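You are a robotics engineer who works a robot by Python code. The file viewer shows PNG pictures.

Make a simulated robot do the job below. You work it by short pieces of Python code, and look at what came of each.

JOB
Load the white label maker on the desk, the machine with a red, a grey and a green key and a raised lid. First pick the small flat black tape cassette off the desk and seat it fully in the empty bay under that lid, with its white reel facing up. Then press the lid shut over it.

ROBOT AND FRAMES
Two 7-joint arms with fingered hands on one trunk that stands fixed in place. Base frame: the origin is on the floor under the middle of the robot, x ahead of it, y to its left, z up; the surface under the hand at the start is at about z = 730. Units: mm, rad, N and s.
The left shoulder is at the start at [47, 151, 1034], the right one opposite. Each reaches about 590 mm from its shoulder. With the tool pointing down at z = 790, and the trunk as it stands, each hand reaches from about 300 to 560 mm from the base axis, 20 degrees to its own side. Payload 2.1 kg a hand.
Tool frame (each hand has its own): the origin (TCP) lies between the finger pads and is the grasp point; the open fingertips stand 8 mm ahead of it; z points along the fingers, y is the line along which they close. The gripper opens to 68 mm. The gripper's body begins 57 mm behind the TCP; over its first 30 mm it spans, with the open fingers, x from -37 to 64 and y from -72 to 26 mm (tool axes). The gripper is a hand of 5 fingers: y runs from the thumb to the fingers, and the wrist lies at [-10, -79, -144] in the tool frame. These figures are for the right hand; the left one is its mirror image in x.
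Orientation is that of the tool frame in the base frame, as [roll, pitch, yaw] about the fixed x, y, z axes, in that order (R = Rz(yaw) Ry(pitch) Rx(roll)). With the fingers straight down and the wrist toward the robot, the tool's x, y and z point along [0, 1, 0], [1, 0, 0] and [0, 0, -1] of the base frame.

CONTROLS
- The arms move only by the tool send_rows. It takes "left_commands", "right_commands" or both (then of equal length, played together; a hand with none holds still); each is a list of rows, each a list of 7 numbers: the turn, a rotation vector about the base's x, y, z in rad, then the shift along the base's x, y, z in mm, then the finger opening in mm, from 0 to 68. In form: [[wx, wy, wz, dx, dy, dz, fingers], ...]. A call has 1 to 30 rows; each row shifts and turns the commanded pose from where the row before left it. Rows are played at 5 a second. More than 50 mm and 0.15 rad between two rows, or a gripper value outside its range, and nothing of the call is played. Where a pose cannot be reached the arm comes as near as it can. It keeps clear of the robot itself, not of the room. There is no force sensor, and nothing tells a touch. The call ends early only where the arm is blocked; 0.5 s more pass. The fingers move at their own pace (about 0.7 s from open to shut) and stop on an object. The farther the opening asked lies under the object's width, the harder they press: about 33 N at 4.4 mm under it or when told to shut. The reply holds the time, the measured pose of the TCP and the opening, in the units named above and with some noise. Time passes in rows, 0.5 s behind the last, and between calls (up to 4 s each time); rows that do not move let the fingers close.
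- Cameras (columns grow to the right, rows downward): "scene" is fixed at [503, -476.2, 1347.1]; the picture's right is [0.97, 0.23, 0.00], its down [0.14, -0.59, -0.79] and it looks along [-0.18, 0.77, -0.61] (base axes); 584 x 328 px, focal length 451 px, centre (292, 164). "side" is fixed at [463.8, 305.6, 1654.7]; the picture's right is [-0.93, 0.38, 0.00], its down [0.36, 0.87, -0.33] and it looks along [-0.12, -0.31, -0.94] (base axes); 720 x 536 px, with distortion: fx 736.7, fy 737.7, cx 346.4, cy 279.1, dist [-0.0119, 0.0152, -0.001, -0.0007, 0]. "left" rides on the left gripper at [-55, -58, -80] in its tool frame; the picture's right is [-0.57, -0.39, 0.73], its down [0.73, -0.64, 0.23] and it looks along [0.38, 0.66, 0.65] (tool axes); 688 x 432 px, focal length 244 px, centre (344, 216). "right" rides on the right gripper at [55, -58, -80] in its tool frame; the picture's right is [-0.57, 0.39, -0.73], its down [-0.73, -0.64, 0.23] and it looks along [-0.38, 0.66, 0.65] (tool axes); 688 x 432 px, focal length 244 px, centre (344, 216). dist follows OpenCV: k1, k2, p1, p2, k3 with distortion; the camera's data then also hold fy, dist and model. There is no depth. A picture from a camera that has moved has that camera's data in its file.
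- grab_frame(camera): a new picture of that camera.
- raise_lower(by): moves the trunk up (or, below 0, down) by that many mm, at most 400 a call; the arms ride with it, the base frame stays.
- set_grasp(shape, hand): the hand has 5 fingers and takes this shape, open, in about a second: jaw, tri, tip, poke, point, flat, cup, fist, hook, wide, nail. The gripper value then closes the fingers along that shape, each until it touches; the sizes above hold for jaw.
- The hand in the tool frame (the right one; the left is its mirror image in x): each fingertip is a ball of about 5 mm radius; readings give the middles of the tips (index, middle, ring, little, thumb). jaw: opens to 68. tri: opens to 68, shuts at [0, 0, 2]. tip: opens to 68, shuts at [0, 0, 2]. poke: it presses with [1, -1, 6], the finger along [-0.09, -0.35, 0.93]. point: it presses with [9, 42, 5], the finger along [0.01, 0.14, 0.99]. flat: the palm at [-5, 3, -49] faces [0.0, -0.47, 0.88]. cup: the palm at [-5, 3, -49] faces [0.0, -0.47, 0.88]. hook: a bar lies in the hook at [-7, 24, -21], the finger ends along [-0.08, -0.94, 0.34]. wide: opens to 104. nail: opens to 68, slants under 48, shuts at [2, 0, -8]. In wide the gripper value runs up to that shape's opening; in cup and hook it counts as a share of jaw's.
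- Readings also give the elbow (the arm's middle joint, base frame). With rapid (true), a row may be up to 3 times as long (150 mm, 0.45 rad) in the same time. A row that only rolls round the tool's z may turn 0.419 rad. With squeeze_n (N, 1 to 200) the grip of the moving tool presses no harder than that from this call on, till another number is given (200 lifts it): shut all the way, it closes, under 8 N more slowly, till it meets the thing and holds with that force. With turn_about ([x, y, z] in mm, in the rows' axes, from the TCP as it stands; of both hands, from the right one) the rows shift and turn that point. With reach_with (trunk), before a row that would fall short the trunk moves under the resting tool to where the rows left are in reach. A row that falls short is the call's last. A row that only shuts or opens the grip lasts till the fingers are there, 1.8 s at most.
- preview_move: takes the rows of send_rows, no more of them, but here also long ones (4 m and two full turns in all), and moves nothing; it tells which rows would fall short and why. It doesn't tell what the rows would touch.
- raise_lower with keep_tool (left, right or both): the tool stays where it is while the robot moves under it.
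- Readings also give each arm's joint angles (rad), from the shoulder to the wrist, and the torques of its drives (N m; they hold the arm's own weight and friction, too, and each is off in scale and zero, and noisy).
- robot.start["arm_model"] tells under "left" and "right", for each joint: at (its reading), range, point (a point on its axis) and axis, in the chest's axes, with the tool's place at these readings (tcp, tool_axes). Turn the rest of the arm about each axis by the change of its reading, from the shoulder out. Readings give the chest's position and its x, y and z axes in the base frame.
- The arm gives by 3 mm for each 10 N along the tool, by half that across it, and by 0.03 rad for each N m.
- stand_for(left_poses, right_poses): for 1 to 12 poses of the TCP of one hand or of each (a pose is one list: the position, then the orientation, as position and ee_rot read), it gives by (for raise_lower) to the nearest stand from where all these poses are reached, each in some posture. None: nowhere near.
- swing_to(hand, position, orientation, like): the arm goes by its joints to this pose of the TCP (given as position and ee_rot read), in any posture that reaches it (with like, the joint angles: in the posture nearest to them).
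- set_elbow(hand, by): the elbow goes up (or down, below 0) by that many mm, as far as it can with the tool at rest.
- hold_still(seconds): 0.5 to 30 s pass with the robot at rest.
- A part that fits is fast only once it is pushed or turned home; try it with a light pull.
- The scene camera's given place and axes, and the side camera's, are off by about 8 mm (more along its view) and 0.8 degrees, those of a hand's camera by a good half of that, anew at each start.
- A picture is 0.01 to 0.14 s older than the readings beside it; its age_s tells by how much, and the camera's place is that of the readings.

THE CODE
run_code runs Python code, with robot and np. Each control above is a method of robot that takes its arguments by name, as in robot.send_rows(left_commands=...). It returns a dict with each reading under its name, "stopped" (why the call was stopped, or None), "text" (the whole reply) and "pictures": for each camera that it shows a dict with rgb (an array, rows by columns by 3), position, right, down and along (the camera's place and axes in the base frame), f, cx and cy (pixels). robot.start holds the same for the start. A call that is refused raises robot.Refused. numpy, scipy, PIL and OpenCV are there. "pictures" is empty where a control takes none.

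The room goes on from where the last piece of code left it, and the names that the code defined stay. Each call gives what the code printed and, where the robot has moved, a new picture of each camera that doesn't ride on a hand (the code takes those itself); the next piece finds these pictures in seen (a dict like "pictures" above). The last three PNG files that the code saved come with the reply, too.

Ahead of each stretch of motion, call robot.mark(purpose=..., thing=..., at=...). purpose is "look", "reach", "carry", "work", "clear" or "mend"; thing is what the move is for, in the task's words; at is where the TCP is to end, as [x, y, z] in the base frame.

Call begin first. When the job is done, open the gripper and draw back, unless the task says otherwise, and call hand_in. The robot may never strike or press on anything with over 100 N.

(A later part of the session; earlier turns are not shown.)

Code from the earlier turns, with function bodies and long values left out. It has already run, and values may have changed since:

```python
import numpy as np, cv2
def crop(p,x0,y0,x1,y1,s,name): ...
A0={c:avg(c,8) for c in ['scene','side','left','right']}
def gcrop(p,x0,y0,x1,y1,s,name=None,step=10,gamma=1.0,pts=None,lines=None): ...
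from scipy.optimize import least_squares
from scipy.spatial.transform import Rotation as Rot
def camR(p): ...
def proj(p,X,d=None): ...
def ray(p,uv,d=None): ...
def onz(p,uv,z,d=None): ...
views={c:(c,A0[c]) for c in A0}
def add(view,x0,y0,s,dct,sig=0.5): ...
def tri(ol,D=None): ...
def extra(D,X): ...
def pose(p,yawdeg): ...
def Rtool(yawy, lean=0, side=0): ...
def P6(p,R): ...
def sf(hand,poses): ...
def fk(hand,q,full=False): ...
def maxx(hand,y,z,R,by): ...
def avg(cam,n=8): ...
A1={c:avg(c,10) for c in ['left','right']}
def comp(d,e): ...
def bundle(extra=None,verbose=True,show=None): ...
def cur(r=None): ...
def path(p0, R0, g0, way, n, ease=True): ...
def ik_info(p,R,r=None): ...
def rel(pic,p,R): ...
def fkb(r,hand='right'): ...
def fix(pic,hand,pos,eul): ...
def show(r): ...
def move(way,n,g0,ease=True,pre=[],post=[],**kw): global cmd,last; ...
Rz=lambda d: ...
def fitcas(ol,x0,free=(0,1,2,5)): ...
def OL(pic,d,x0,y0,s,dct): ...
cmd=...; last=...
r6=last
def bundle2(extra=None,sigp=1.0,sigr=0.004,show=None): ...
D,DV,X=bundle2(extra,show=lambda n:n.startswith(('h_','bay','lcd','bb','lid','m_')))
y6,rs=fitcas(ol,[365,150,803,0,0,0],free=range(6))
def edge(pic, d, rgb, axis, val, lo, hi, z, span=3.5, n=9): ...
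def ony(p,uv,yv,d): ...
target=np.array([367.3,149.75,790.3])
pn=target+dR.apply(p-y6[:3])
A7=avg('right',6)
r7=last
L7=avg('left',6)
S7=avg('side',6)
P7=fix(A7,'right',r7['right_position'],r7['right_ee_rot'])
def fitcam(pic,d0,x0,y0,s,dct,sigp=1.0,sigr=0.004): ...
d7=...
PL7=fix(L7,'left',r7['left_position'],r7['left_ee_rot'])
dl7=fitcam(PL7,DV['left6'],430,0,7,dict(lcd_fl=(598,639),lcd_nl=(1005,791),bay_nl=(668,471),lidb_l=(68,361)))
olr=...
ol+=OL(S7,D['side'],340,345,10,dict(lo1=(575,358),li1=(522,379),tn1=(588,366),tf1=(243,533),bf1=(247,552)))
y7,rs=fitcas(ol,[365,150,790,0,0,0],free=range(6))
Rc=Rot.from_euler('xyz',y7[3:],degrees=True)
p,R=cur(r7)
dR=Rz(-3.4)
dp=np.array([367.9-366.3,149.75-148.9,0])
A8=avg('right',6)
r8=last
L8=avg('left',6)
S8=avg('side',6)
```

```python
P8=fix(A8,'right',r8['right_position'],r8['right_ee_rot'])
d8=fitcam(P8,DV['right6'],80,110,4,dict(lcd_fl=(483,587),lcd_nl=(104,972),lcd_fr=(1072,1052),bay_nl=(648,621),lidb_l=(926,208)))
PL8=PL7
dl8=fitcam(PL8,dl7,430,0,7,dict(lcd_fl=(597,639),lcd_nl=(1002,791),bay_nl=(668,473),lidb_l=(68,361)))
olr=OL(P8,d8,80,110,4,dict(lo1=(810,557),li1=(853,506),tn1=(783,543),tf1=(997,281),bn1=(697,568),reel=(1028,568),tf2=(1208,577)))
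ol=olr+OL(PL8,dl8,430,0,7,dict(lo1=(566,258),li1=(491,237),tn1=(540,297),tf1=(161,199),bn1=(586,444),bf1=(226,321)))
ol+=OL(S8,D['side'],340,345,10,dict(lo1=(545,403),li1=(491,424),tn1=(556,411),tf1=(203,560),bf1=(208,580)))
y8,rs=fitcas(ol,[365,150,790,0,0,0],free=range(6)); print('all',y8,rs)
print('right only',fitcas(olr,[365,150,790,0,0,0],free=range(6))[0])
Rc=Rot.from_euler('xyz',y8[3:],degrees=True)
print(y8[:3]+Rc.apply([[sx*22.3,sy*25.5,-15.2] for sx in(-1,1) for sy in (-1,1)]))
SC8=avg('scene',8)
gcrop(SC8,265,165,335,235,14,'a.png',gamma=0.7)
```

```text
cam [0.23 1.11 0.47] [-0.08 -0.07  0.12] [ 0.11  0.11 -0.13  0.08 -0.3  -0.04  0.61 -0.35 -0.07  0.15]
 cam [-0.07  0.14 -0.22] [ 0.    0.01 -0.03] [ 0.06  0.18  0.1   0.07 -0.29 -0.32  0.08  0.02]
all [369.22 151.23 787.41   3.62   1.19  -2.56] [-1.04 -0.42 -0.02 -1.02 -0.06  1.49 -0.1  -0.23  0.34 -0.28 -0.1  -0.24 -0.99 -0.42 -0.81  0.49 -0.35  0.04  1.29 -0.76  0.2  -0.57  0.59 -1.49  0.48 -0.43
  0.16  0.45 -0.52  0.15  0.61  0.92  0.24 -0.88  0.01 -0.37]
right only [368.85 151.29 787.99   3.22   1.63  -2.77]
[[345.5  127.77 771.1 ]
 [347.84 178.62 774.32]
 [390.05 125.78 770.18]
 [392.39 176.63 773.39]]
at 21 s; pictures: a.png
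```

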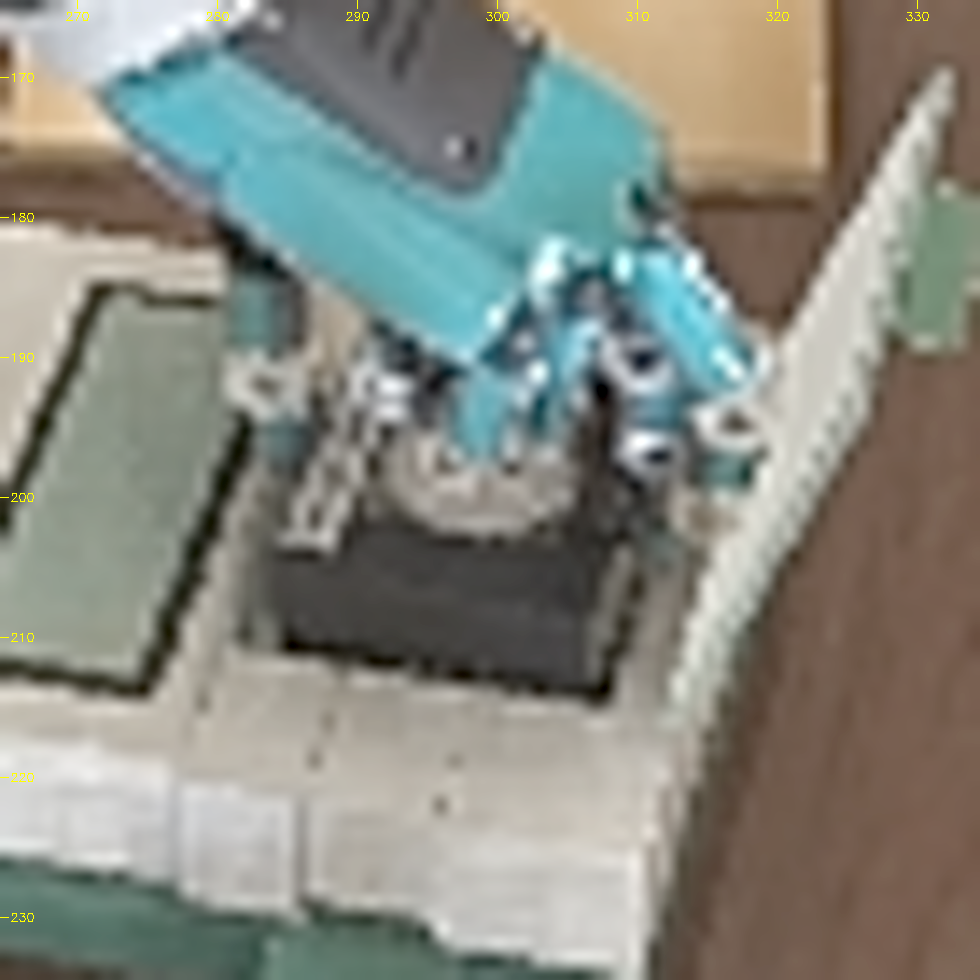

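```python
robot.mark(purpose='mend',thing='tape cassette (caught on the rim of the bay)',at=[367.7,148.4,784])
dR=Rz(1.2)
c0=cmd
move([(c0[0]+[-1.8,-2.7,1.2],dR*c0[1],0),(c0[0]+[-1.8,-2.7,-0.8],dR*c0[1],0)],3,0,ease=False)
A9=avg('right',6); r9=last; L9=avg('left',6); S9=avg('side',6)
gcrop(A9,80,110,420,410,4,'a.png',gamma=0.8)
gcrop(L9,430,0,620,130,7,'b.png',gamma=0.7)
gcrop(S9,340,345,410,415,10,'c.png',gamma=0.7)
```

```text
t 21.7 stopped None tcp [368.1 148.  784. ] eul [179.85  -2.18  89.73] open 43.4 elbow [267.2, -71.6, 920.3]
 tips tool [[5.1, 27.6, 5.4], [-6.4, 24.5, 3.5], [-17.0, -3.1, -42.8], [-24.3, -3.9, -45.9], [0.7, -23.5, 2.0]]
 tips base [[395.7, 153.2, 778.9], [392.6, 141.6, 780.3], [364.8, 129.4, 826.1], [364.0, 122.0, 828.9], [344.6, 148.9, 782.0]]
 q [2.197, -0.25, -1.562, 1.358, 1.285, -1.559, 1.632]  tq [4.04, 2.15, 1.74, -0.18, -0.09, -0.17, 0.01]
 err [-0.87  0.37 -1.03] [-0.1  -0.31 -0.05]
at 22 s; pictures: scene, side, a.png, b.png, c.png
```

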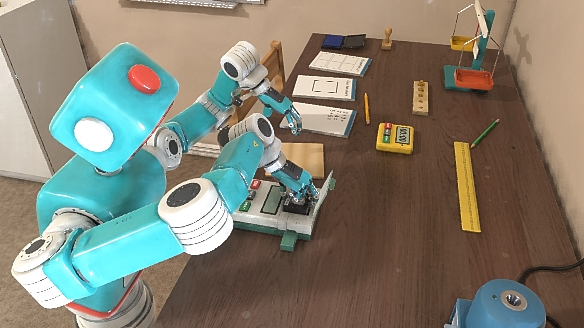

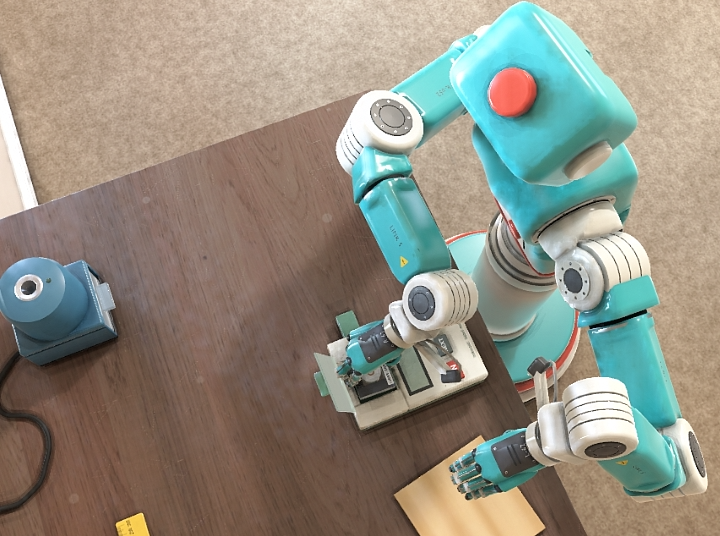

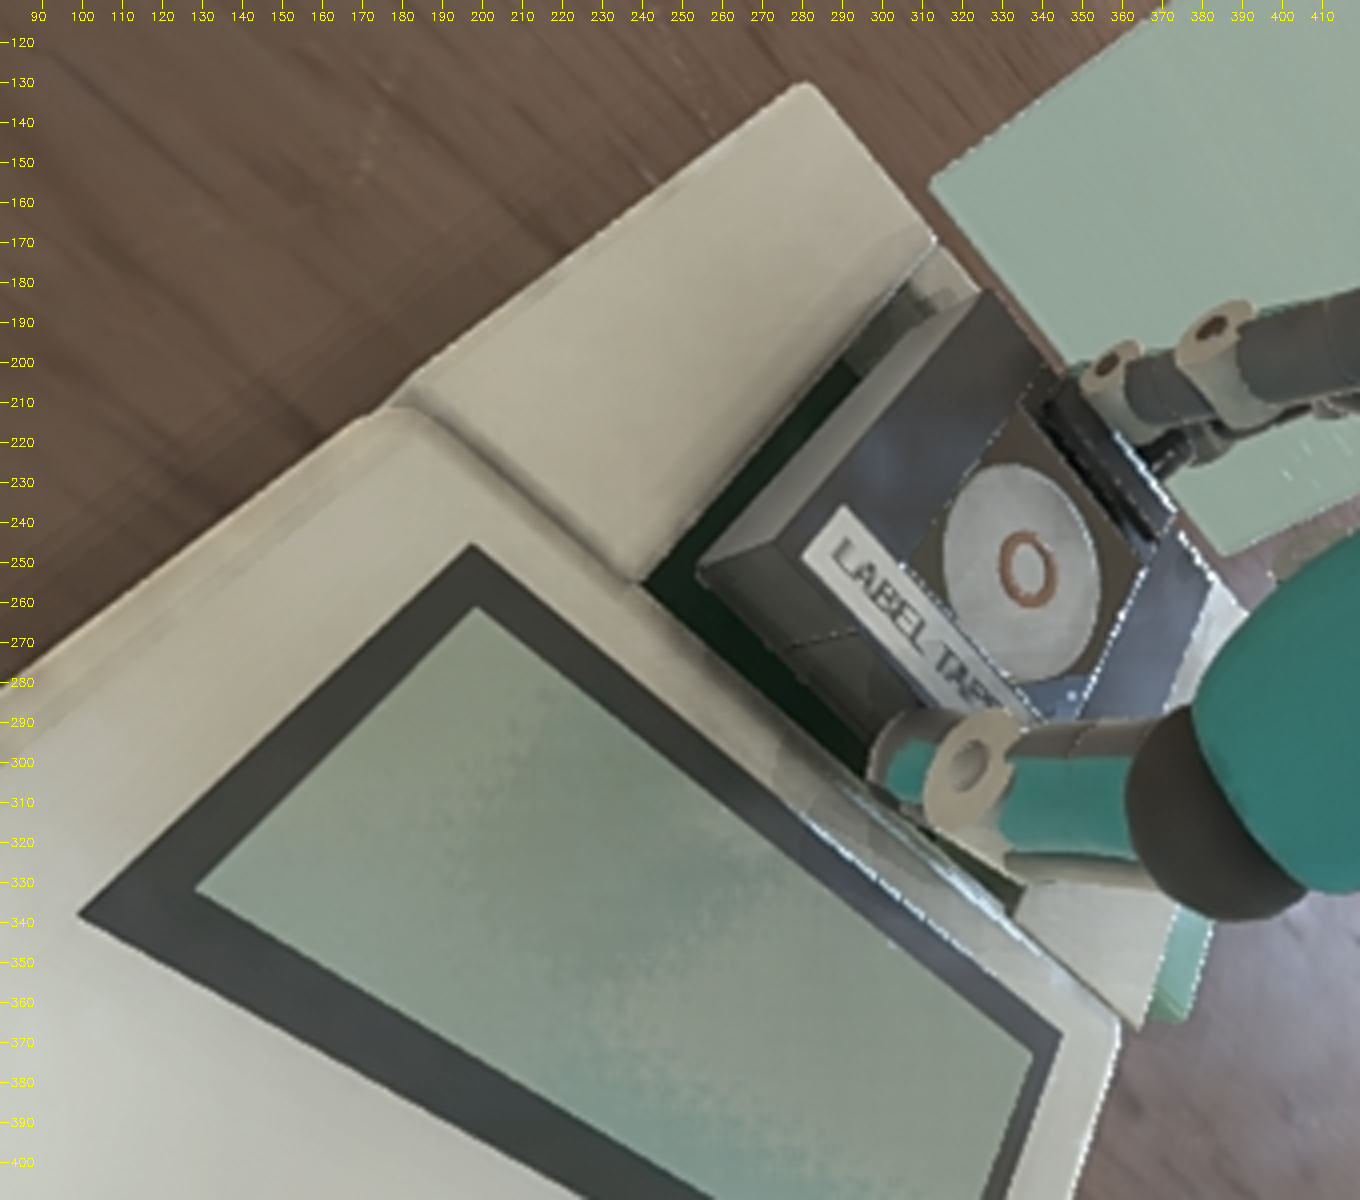

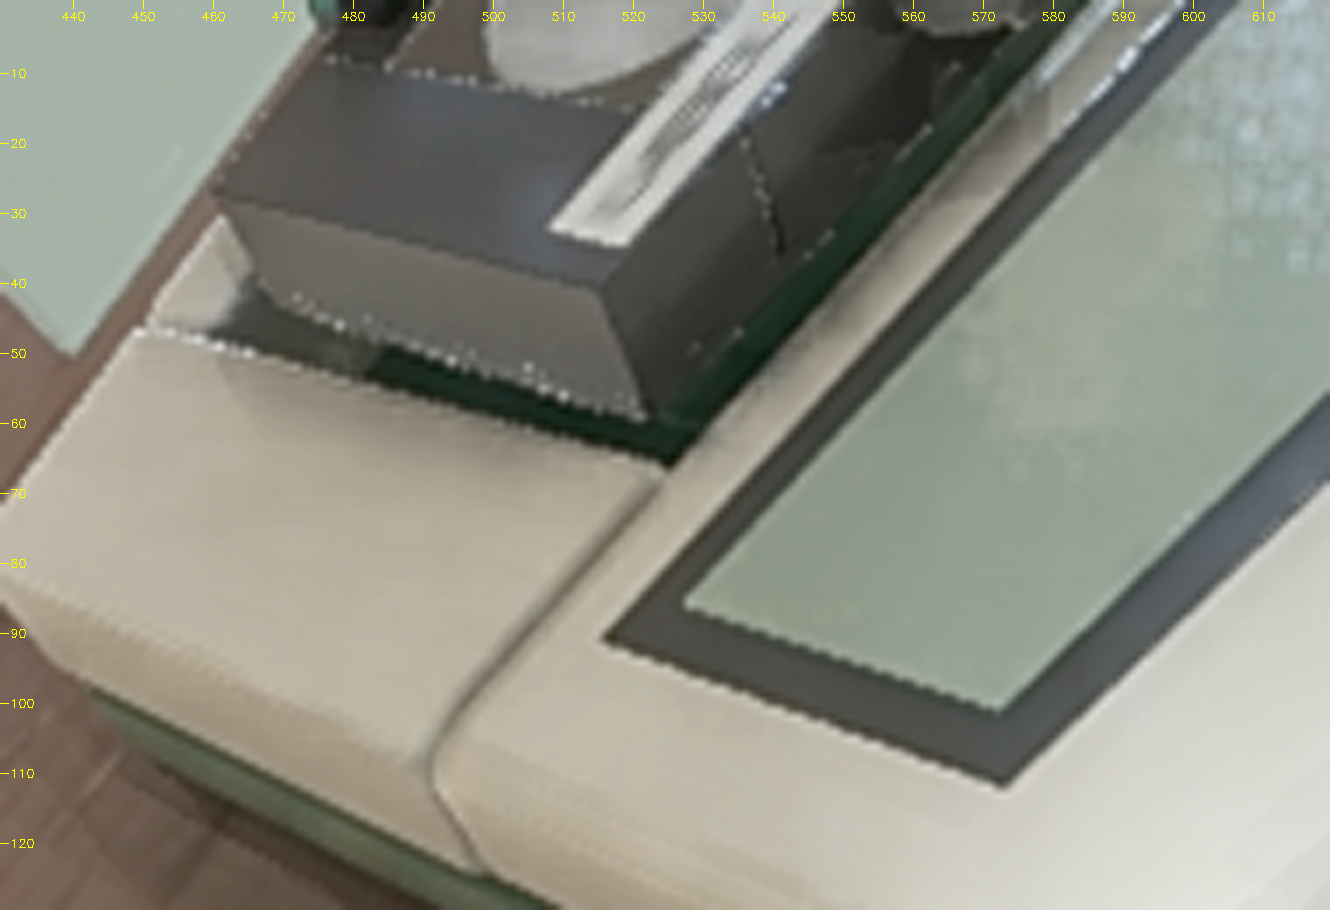

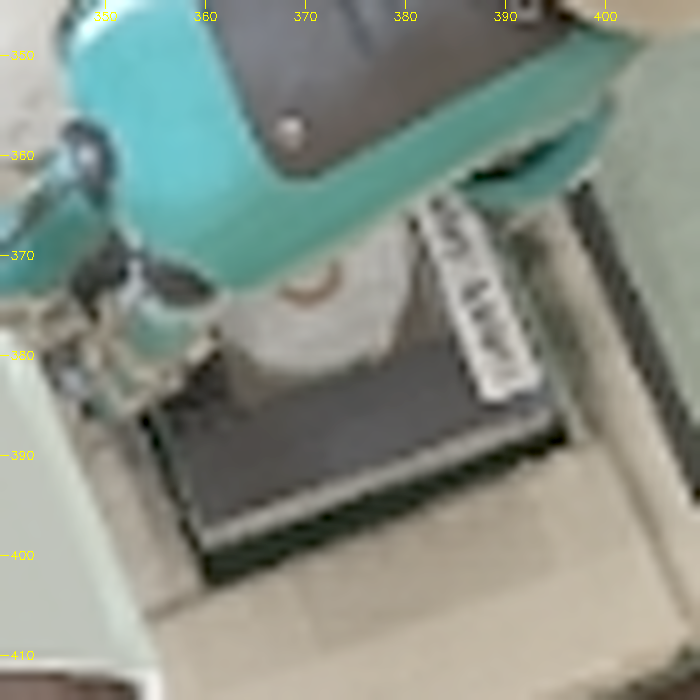

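```python
P9=fix(A9,'right',r9['right_position'],r9['right_ee_rot'])
d9=fitcam(P9,d8,80,110,4,dict(lcd_fl=(472,542),lcd_nl=(76,914),lcd_fr=(1064,1034),bay_nl=(641,584),lidb_l=(927,181)))
dl9=dl7
olr=OL(P9,d9,80,110,4,dict(lo1=(800,555),li1=(843,503),tn1=(774,541),tf1=(988,288),bn1=(695,573),reel=(1028,570),tf2=(1214,582)))
ol=olr+OL(PL8,dl9,430,0,7,dict(lo1=(627,249),li1=(547,229),tn1=(601,289),tf1=(213,192),bn1=(648,422),bf1=(272,306)))
ol+=OL(S9,D['side'],340,345,10,dict(lo1=(540,385),li1=(488,405),tn1=(552,398),tf1=(198,529),bf1=(203,549)))
y9,rs=fitcas(ol,[365,150,790,0,0,0],free=range(6)); print('all',y9,rs)
print('right only',fitcas(olr,[365,150,790,0,0,0],free=range(6))[0])
Rc=Rot.from_euler('xyz',y9[3:],degrees=True)
print(y9[:3]+Rc.apply([[sx*22.3,sy*25.5,-15.2] for sx in(-1,1) for sy in (-1,1)]))
SC9=avg('scene',8)
gcrop(SC9,265,165,335,235,14,'a.png',gamma=0.7)
```

```text
cam [ 0.78 -0.39 -0.57] [ 0.03 -0.02  0.03] [ 0.04  0.05 -0.16  0.12 -0.04 -0.17  0.26 -0.4   0.05  0.27]
all [368.1  148.11 785.41   0.33   1.54  -2.83] [-0.86 -0.54  0.34 -0.39 -0.21  1.32  0.5  -0.15  0.44 -0.59 -0.39 -0.2  -0.82 -0.62 -1.26  0.66 -0.32  0.07  0.87 -0.59  0.   -0.35  0.94 -0.71  1.84 -0.29
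  0.3   0.16 -0.56 -0.08  0.63  0.14  0.47 -0.07  0.07 -0.25]
right only [367.53 148.37 786.32  -0.33   2.68  -3.05]
[[344.17 123.86 770.66]
 [346.69 174.79 770.96]
 [388.7  121.65 769.47]
 [391.22 172.59 769.76]]
at 22 s; pictures: a.png
```

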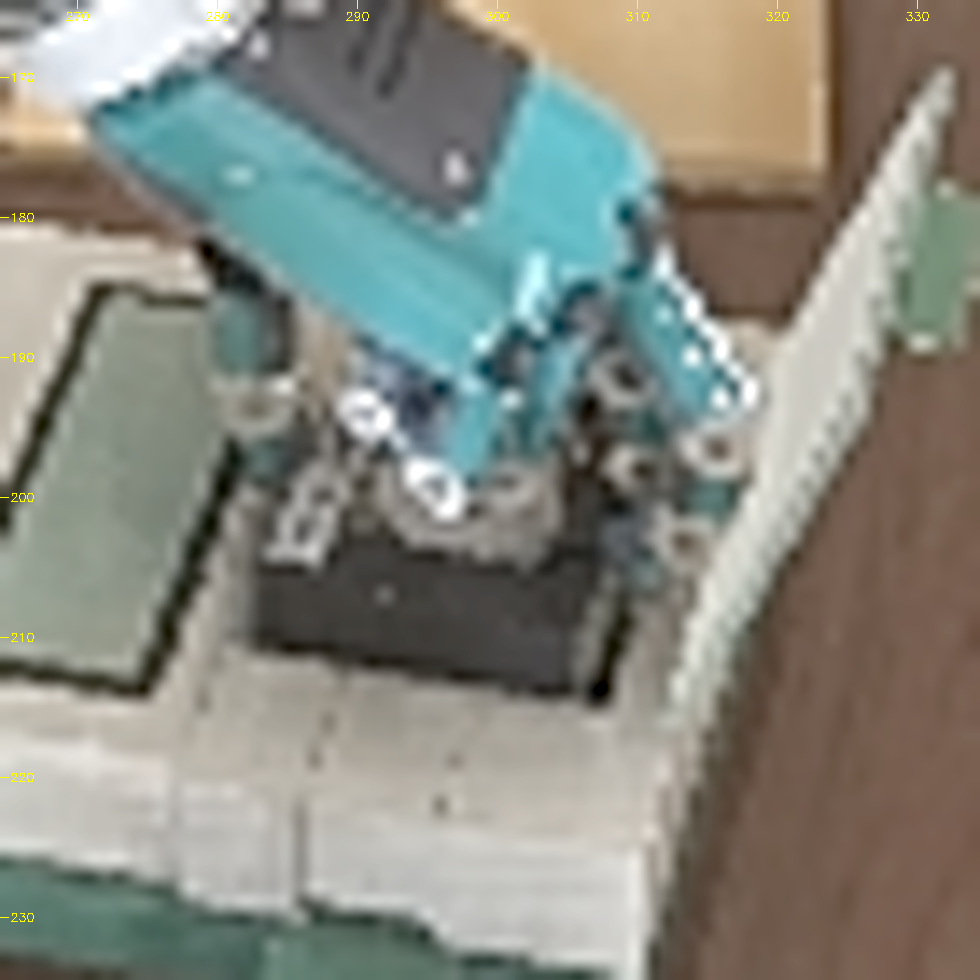

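```python
robot.mark(purpose='carry',thing='tape cassette (let it slide into the bay)',at=[367.3,149,784])
c0=cmd
move([(c0[0]+[-0.9,1.0,0],Rz(1.3)*c0[1],0)],1,0,ease=False,post=[[0,0,0,0,0,0,53]])
A10=avg('right',4); r10=last; L10=avg('left',4); S10=avg('side',4)
gcrop(A10,80,110,420,410,4,'a.png',gamma=0.8)
gcrop(L10,430,0,620,130,7,'b.png',gamma=0.7)
gcrop(S10,340,345,410,415,10,'c.png',gamma=0.7)
```

```text
t 23.0 stopped None tcp [367.3 148.1 784.3] eul [179.97  -2.06  91.27] open 53.3 elbow [266.2, -71.3, 920.3]
 tips tool [[5.3, 23.7, 4.9], [-5.9, 28.7, 2.9], [-16.4, -2.6, -42.2], [-24.3, -3.9, -45.9], [-0.4, -31.1, 2.0]]
 tips base [[390.9, 154.1, 779.6], [396.1, 142.9, 781.2], [365.1, 130.1, 825.9], [363.9, 122.1, 829.3], [336.2, 147.1, 782.3]]
 q [2.196, -0.246, -1.557, 1.363, 1.283, -1.55, 1.609]  tq [4.17, 1.89, 1.47, -0.68, -0.33, -0.01, 0.0]
 err [-0.77 -0.53 -0.73] [-0.21 -0.2   0.2 ]
at 23 s; pictures: scene, side, a.png, b.png, c.png
```

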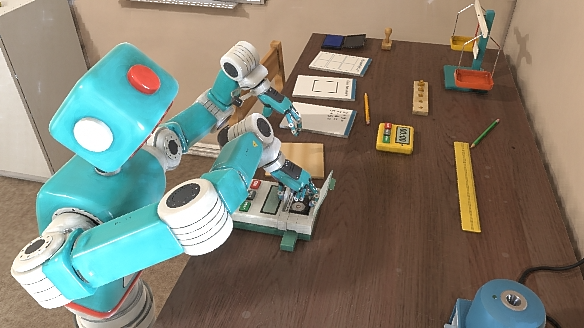

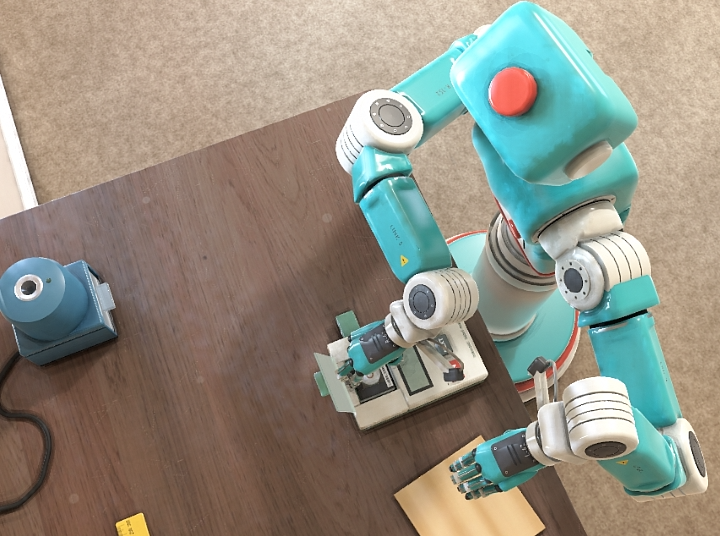

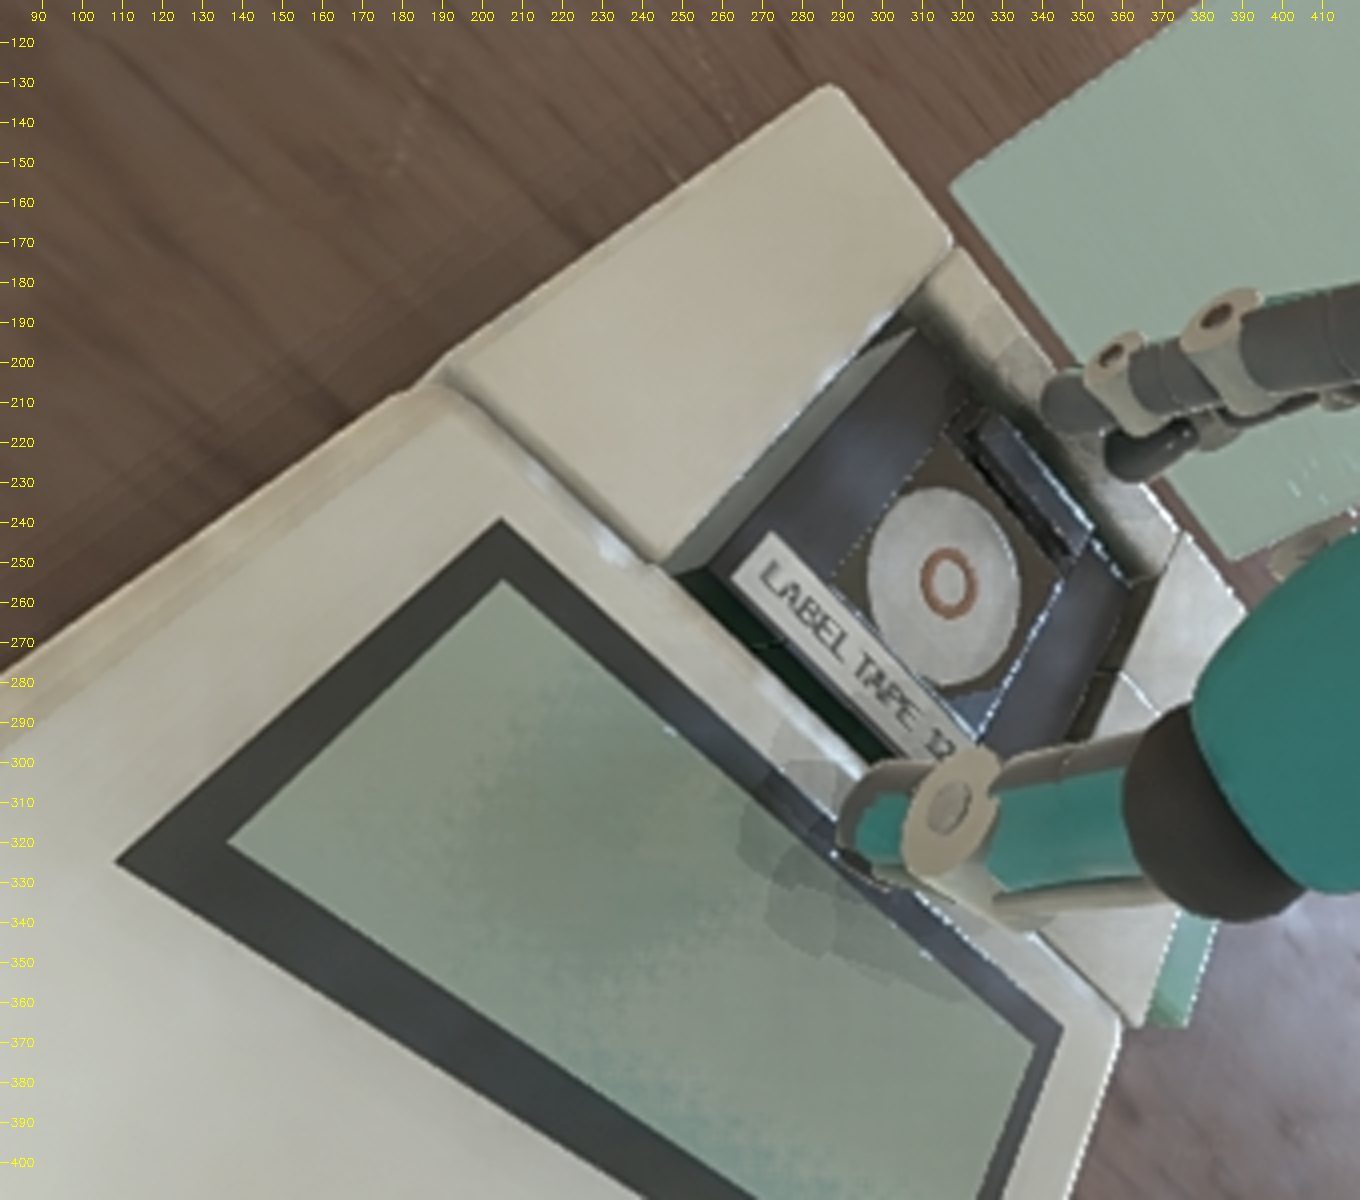

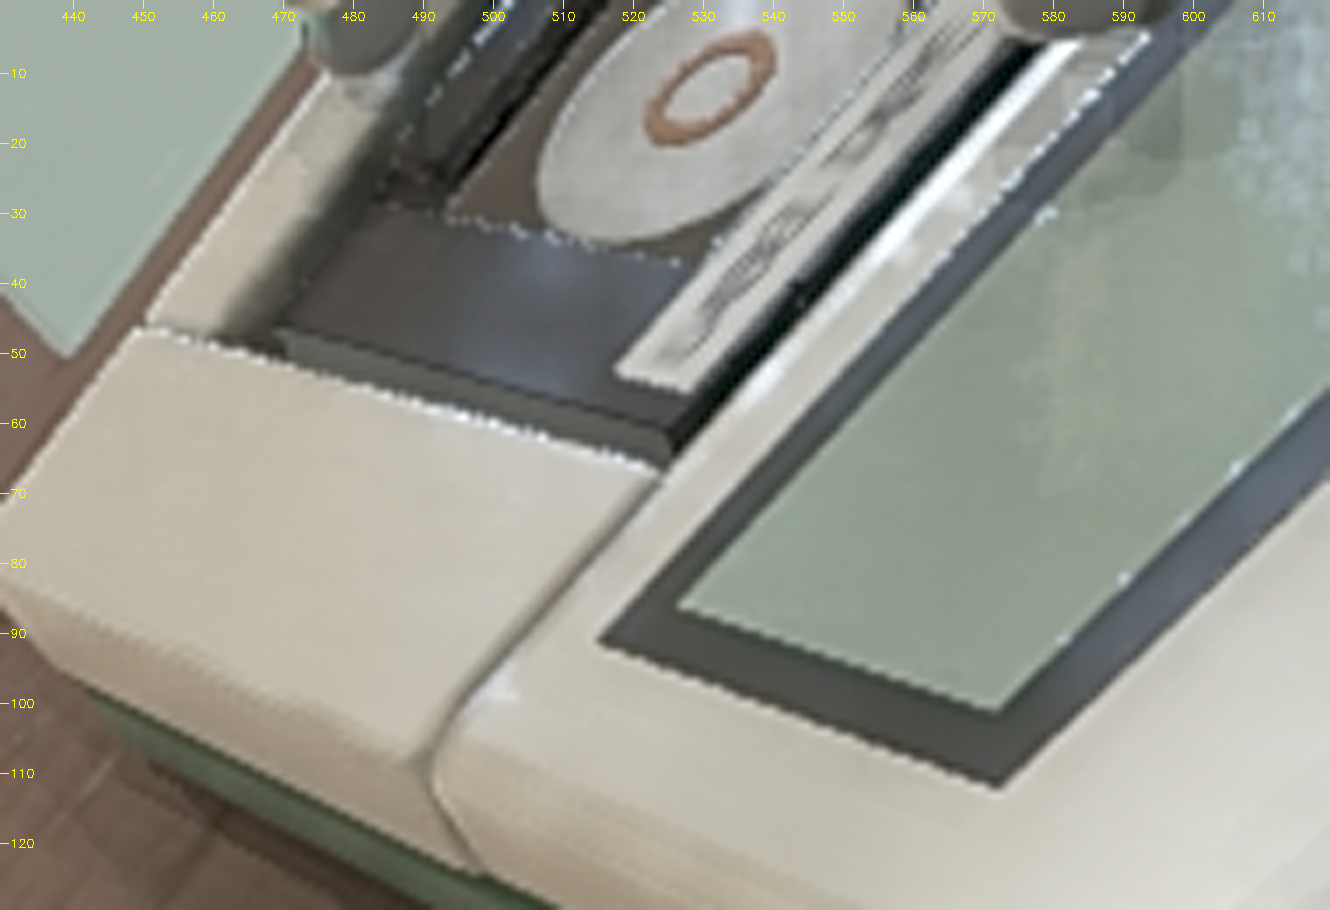

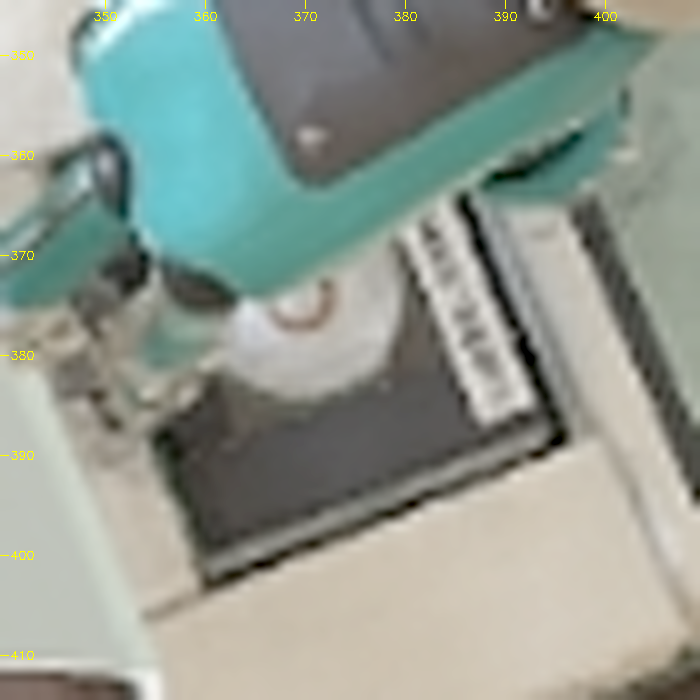

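```python
P10=fix(A10,'right',r10['right_position'],r10['right_ee_rot'])
d10=fitcam(P10,d9,80,110,4,dict(lcd_fl=(501,517),lcd_nl=(114,860),lcd_fr=(1064,1027),bay_nl=(660,564),lidb_l=(947,186)))
olr=OL(P10,d10,80,110,4,dict(lo1=(729,577),li1=(771,530),tn1=(707,567),tf1=(917,327),reel=(948,583),tf2=(1131,586)))
ol=olr+OL(PL8,dl8,430,0,7,dict(lo1=(690,395),li1=(612,372),tn1=(668,434),tf1=(272,327),reel=(710,88)))
ol+=OL(S10,D['side'],340,345,10,dict(lo1=(533,408),li1=(482,428),tn1=(543,418),tf1=(203,564)))
y10,rs=fitcas(ol,[365,150,770,0,0,0],free=range(6)); print('all',y10,rs)
Rc=Rot.from_euler('xyz',y10[3:],degrees=True)
print(y10[:3]+Rc.apply([[sx*22.3,sy*25.5,-15.2] for sx in(-1,1) for sy in (-1,1)]))
# floor height from the far wall's foot, seen at three slopes
for zz in [753,754,755,756,757]:
    print(zz,edge(views['left'][1],DV['left'],A0['left']['rgb'],0,391.8,128,168,zz).mean(),edge(views['left1'][1],DV['left1'],A1['left']['rgb'],0,391.8-(zz-754),140,165,zz).mean(),edge(A0['scene'],D['scene'],A0['scene']['rgb'],1,178-(zz-754),348,386,zz).mean())
```

```text
cam [-0.81  0.11 -1.06] [ 0.1  -0.08 -0.05] [-0.21  0.16 -0.02 -0.06 -0.05 -0.03  0.4   0.07 -0.05 -0.19]
all [368.79 148.09 768.67  -0.29   0.75  -0.49] [-0.35 -0.67  0.46 -0.61 -0.21  0.57  0.07 -0.01  0.25 -0.48  0.09 -0.14 -0.64  0.41 -0.03  0.19  1.26 -1.07  0.98 -0.13  0.17  0.55  0.1  -0.15 -0.67 -0.2
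  0.65  0.05  0.29 -0.56]
[[346.07 122.7  753.89]
 [346.51 173.7  753.63]
 [390.66 122.32 753.31]
 [391.1  173.32 753.05]]
753 392.79600413561207 392.8845801535427 178.12874879559632
754 392.3626887726028 391.8612893547651 177.07412580144967
755 391.9416472167787 390.9525695089243 176.01220118538643
756 391.5167438788191 389.921460554737 174.93783481437612
757 391.0840014357186 388.96870680428475 173.84425180085518
at 23 s; pictures: none, as the robot has not moved
```

```python
robot.mark(purpose='work',thing='tape cassette (press it home in the bay)',at=[367,148.5,773])
c0=cmd
rows=[[0,0,0,0,0,3,30],[0,0,0,0,0,0,2],[0,0,0,0,0,-3,2],[0,0,0,0,0,-5,2],[0,0,0,0,0,-4,2],[0,0,0,0,0,-2.5,2]]
last=robot.send_rows(right_commands=rows); cmd=(c0[0]+np.array(rows)[:,3:6].sum(0),c0[1]); show(last)
p,R=cur(); print('err',p-cmd[0],np.degrees((R*cmd[1].inv()).as_rotvec()))
A11=avg('right',4); r11=last; L11=avg('left',4); S11=avg('side',4)
gcrop(A11,80,110,420,410,4,'a.png',gamma=0.8)
gcrop(L11,430,0,620,130,7,'b.png',gamma=0.7)
```

```text
t 26.0 stopped None tcp [366.9 149.2 775.8] eul [179.79  -2.12  91.33] open 1.3 elbow [269.8, -74.8, 918.7]
 tips tool [[5.9, 5.5, 3.4], [-6.2, 6.3, 1.7], [-16.2, -4.9, -37.0], [-24.0, -5.7, -41.0], [-0.2, -4.9, 2.1]]
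 tips base [[372.3, 155.3, 772.6], [373.3, 143.2, 773.9], [362.3, 131.5, 812.2], [361.6, 123.6, 815.9], [362.0, 149.0, 773.7]]
 q [2.169, -0.243, -1.574, 1.382, 1.26, -1.538, 1.628]  tq [2.42, 0.33, 0.5, -0.06, 0.33, -0.09, -0.1]
err [-1.17  0.57  2.27] [-0.15 -0.37  0.25]
at 26 s; pictures: scene, side, a.png, b.png
```

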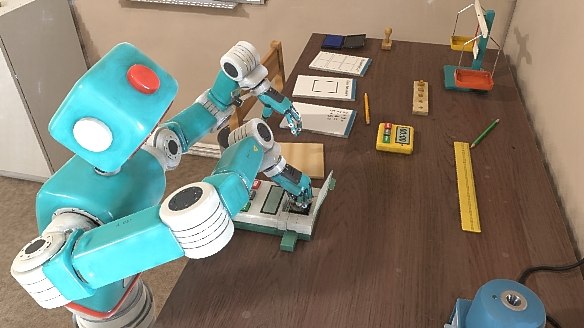

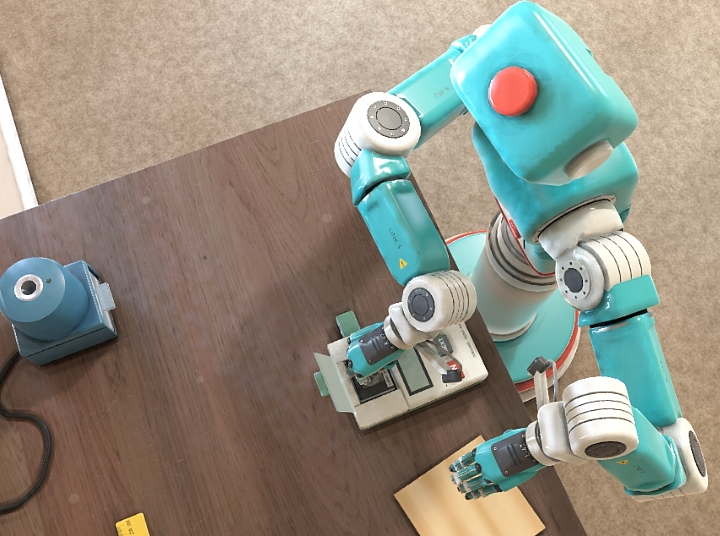

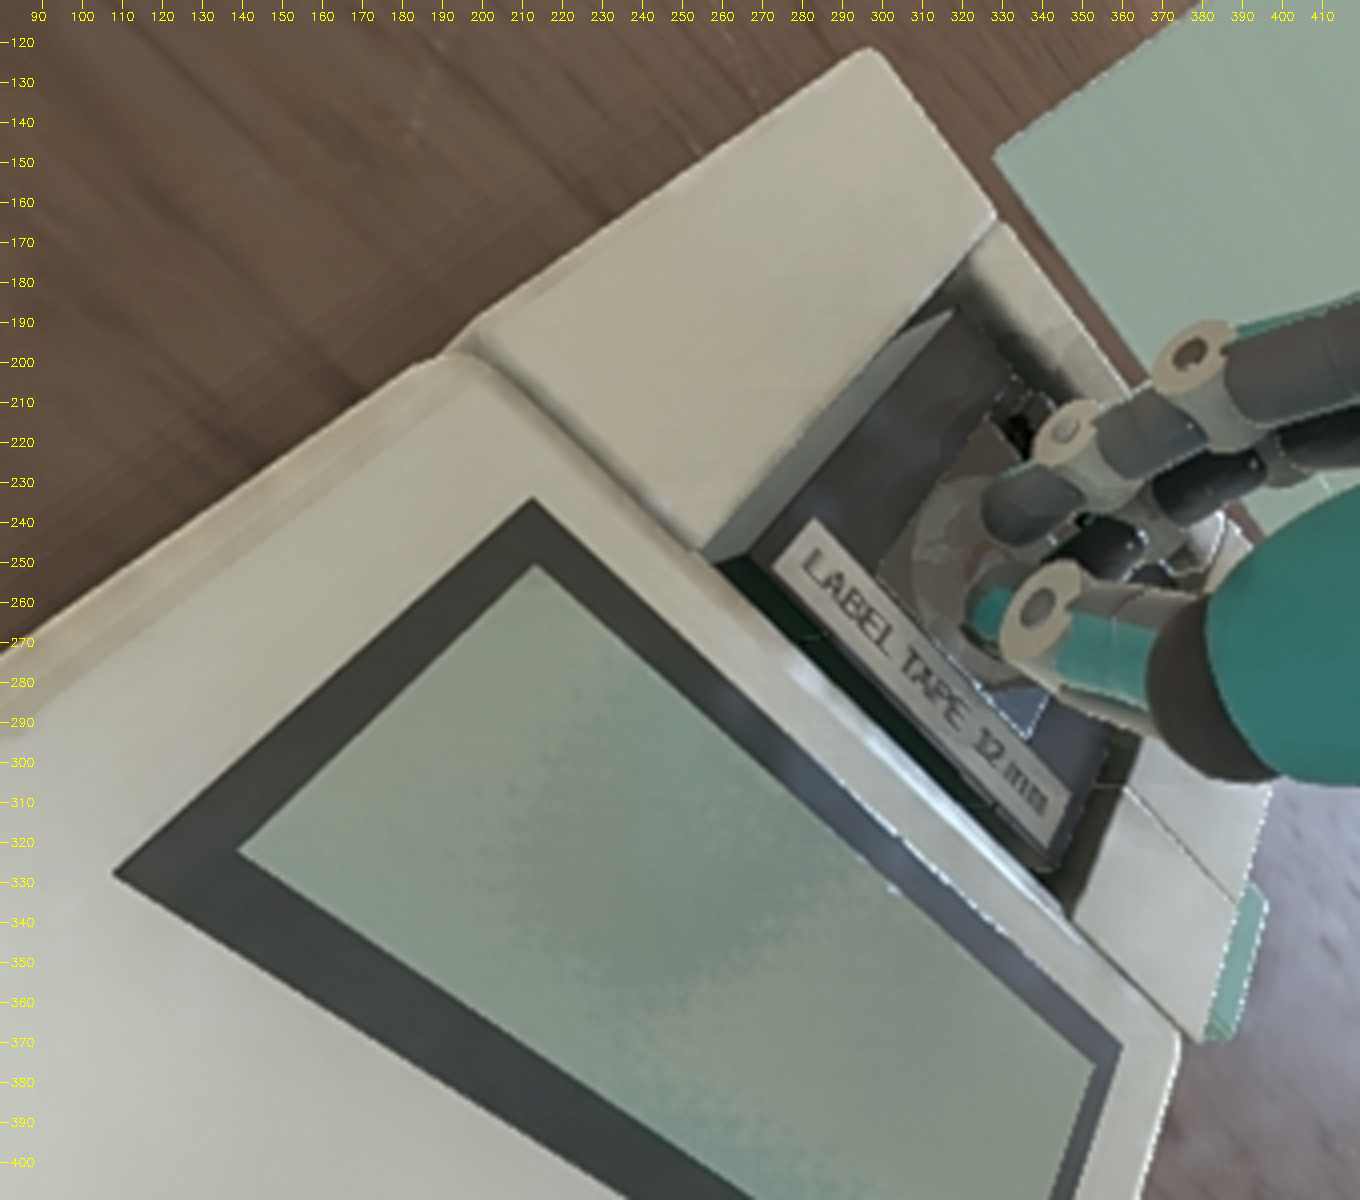

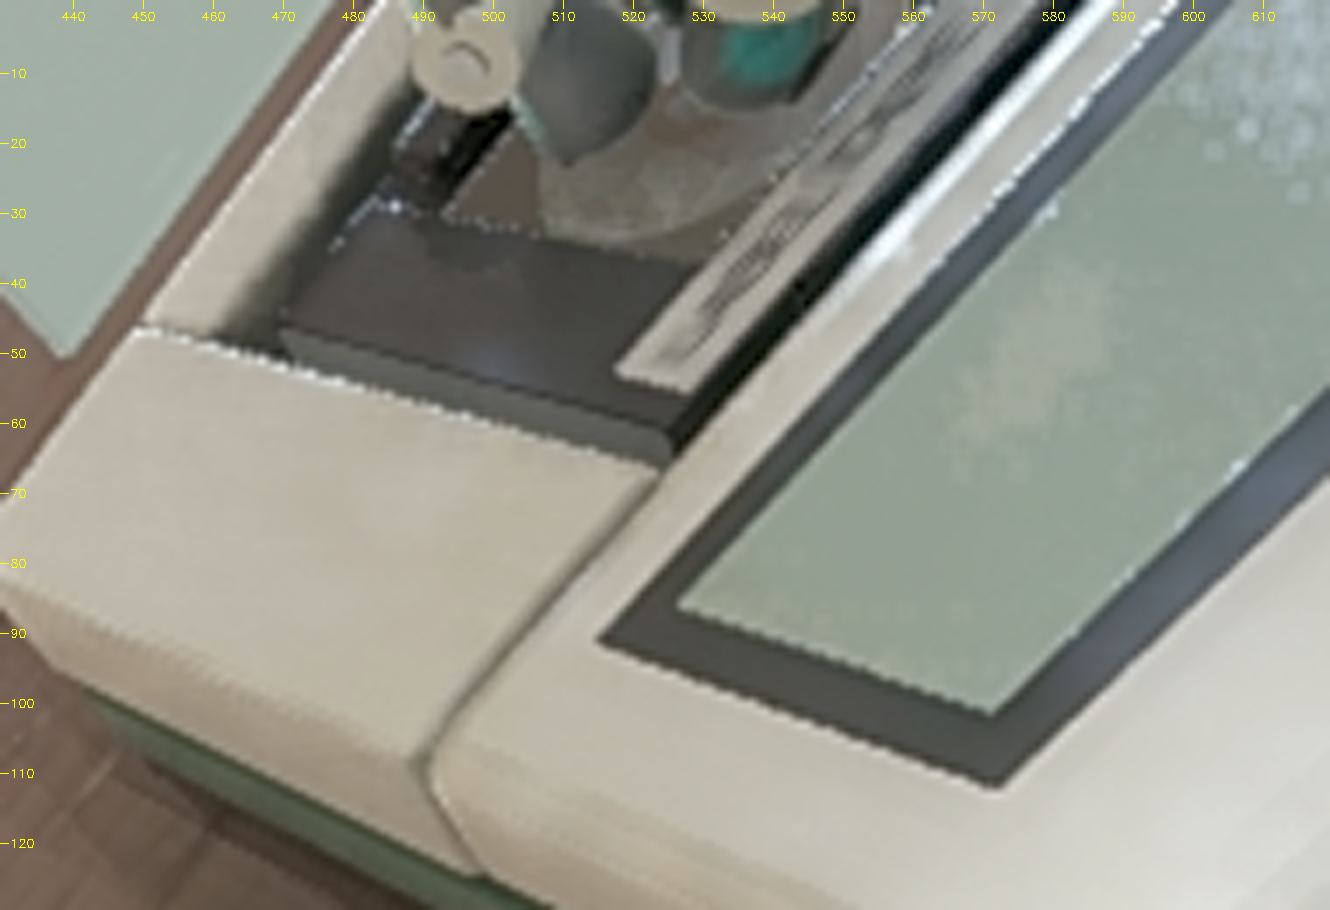

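```python
Fq=np.array([0,27.5,3.7]); off=np.array([-1.0,0.2,-1.3])
def WF(x,z,R,g,yv=149.5): return (np.array([x,yv,z])-R.apply(Fq)-off,R,g)
Rh=Rtool(12,5,0)
way=[(cmd[0]+[0.5,0,20],cmd[1],14),WF(404,838,Rtool(7,3,1),44),WF(424,853,Rh,48),WF(445,848,Rh,48),WF(448,827,Rh,48)]
rows=path(cmd[0],cmd[1],2,way,12)
pp,RR=cmd
for r_ in rows:
    pp=pp+r_[3:6];RR=Rot.from_rotvec(r_[:3])*RR
    print(np.round(r_,2),'finger',pp+off+RR.apply([0,r_[6]/2+4,3.7]),round(ik_info(pp,RR)))
print(robot.preview_move(right_commands=rows)['text'])
```

```text
[0.   0.   0.   0.04 0.   4.88 4.9 ] finger [373.55 149.09 773.39] 363
[0.   0.   0.   0.21 0.   8.42 9.94] finger [376.28 149.14 781.81] 365
[-0.   -0.    0.    0.49 -0.04 11.29 16.89] finger [380.25 149.18 793.1 ] 368
[-0.   -0.01  0.02  1.44 -0.49 14.26 26.49] finger [386.51 149.09 807.53] 370
[-0.01 -0.02  0.04  2.81 -0.98 15.38 36.75] finger [394.46 149.11 823.42] 373
[-0.01 -0.02  0.04  4.28 -1.18 13.33 43.83] finger [402.22 149.31 837.43] 375
[-0.01 -0.03  0.06 10.95 -1.74 11.21 47.16] finger [414.6  149.52 849.46] 379
[-0.   -0.01  0.02 14.71 -0.66  2.97 48.  ] finger [429.6  149.6  852.72] 387
[ 0.    0.    0.   14.35  0.   -3.46 48.  ] finger [443.95 149.6  849.26] 395
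[ 0.    0.    0.    3.25  0.   -6.46 48.  ] finger [447.2  149.6  842.79] 394
[ 0.    0.    0.    1.1   0.   -9.33 48.  ] finger [448.3  149.6  833.47] 392
[ 0.    0.    0.    0.19  0.   -6.42 48.  ] finger [448.49 149.6  827.04] 390
every row is in reach
right fingertips at the last pose, as now bent (base frame): [[426.0, 151.0, 826.0], [429.0, 139.0, 827.0], [416.0, 126.0, 865.0], [417.0, 118.0, 869.0], [417.0, 142.0, 826.0]]
at 26 s; pictures: scene, side
```

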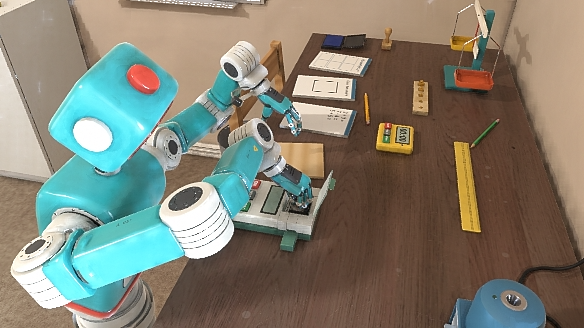

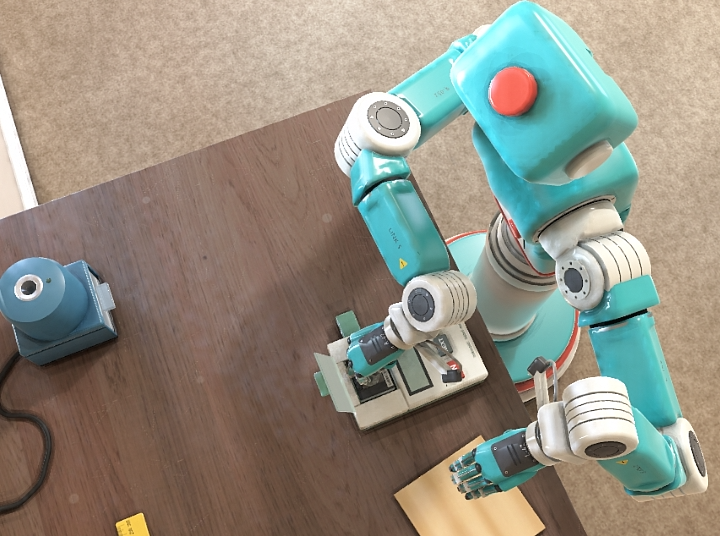

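```python
robot.mark(purpose='reach',thing='lid of the label maker',at=[float(a) for a in way[-1][0]+off])
move(way,12,2)
A12=avg('right',4); r12=last; SC12=avg('scene',4); S12=avg('side',4)
gcrop(A12,100,80,500,432,3,'a.png',gamma=0.8,step=20)
gcrop(SC12,270,130,370,240,10,'b.png',gamma=0.8)
gcrop(S12,280,320,420,430,8,'c.png',gamma=0.8)
```

```text
t 28.8 stopped None tcp [421.7 144.2 828.7] eul [175.1    0.06 101.87] open 46.9 elbow [263.5, -75.1, 933.8]
 tips tool [[6.5, 28.3, 2.8], [-5.2, 27.1, 2.6], [-16.2, -4.9, -37.0], [-24.0, -5.7, -41.0], [0.7, -28.6, 2.6]]
 tips base [[448.2, 156.4, 828.3], [449.4, 144.7, 828.4], [417.2, 126.7, 865.2], [417.6, 118.9, 869.1], [393.9, 139.1, 823.7]]
 q [2.265, -0.227, -1.56, 1.105, 1.318, -1.377, 1.182]  tq [4.5, 1.38, 1.6, -0.28, -0.05, 0.05, 0.03]
 err [-0.19  0.66 -0.89] [-0.08  0.08 -0.13]
at 29 s; pictures: scene, side, a.png, b.png, c.png
```

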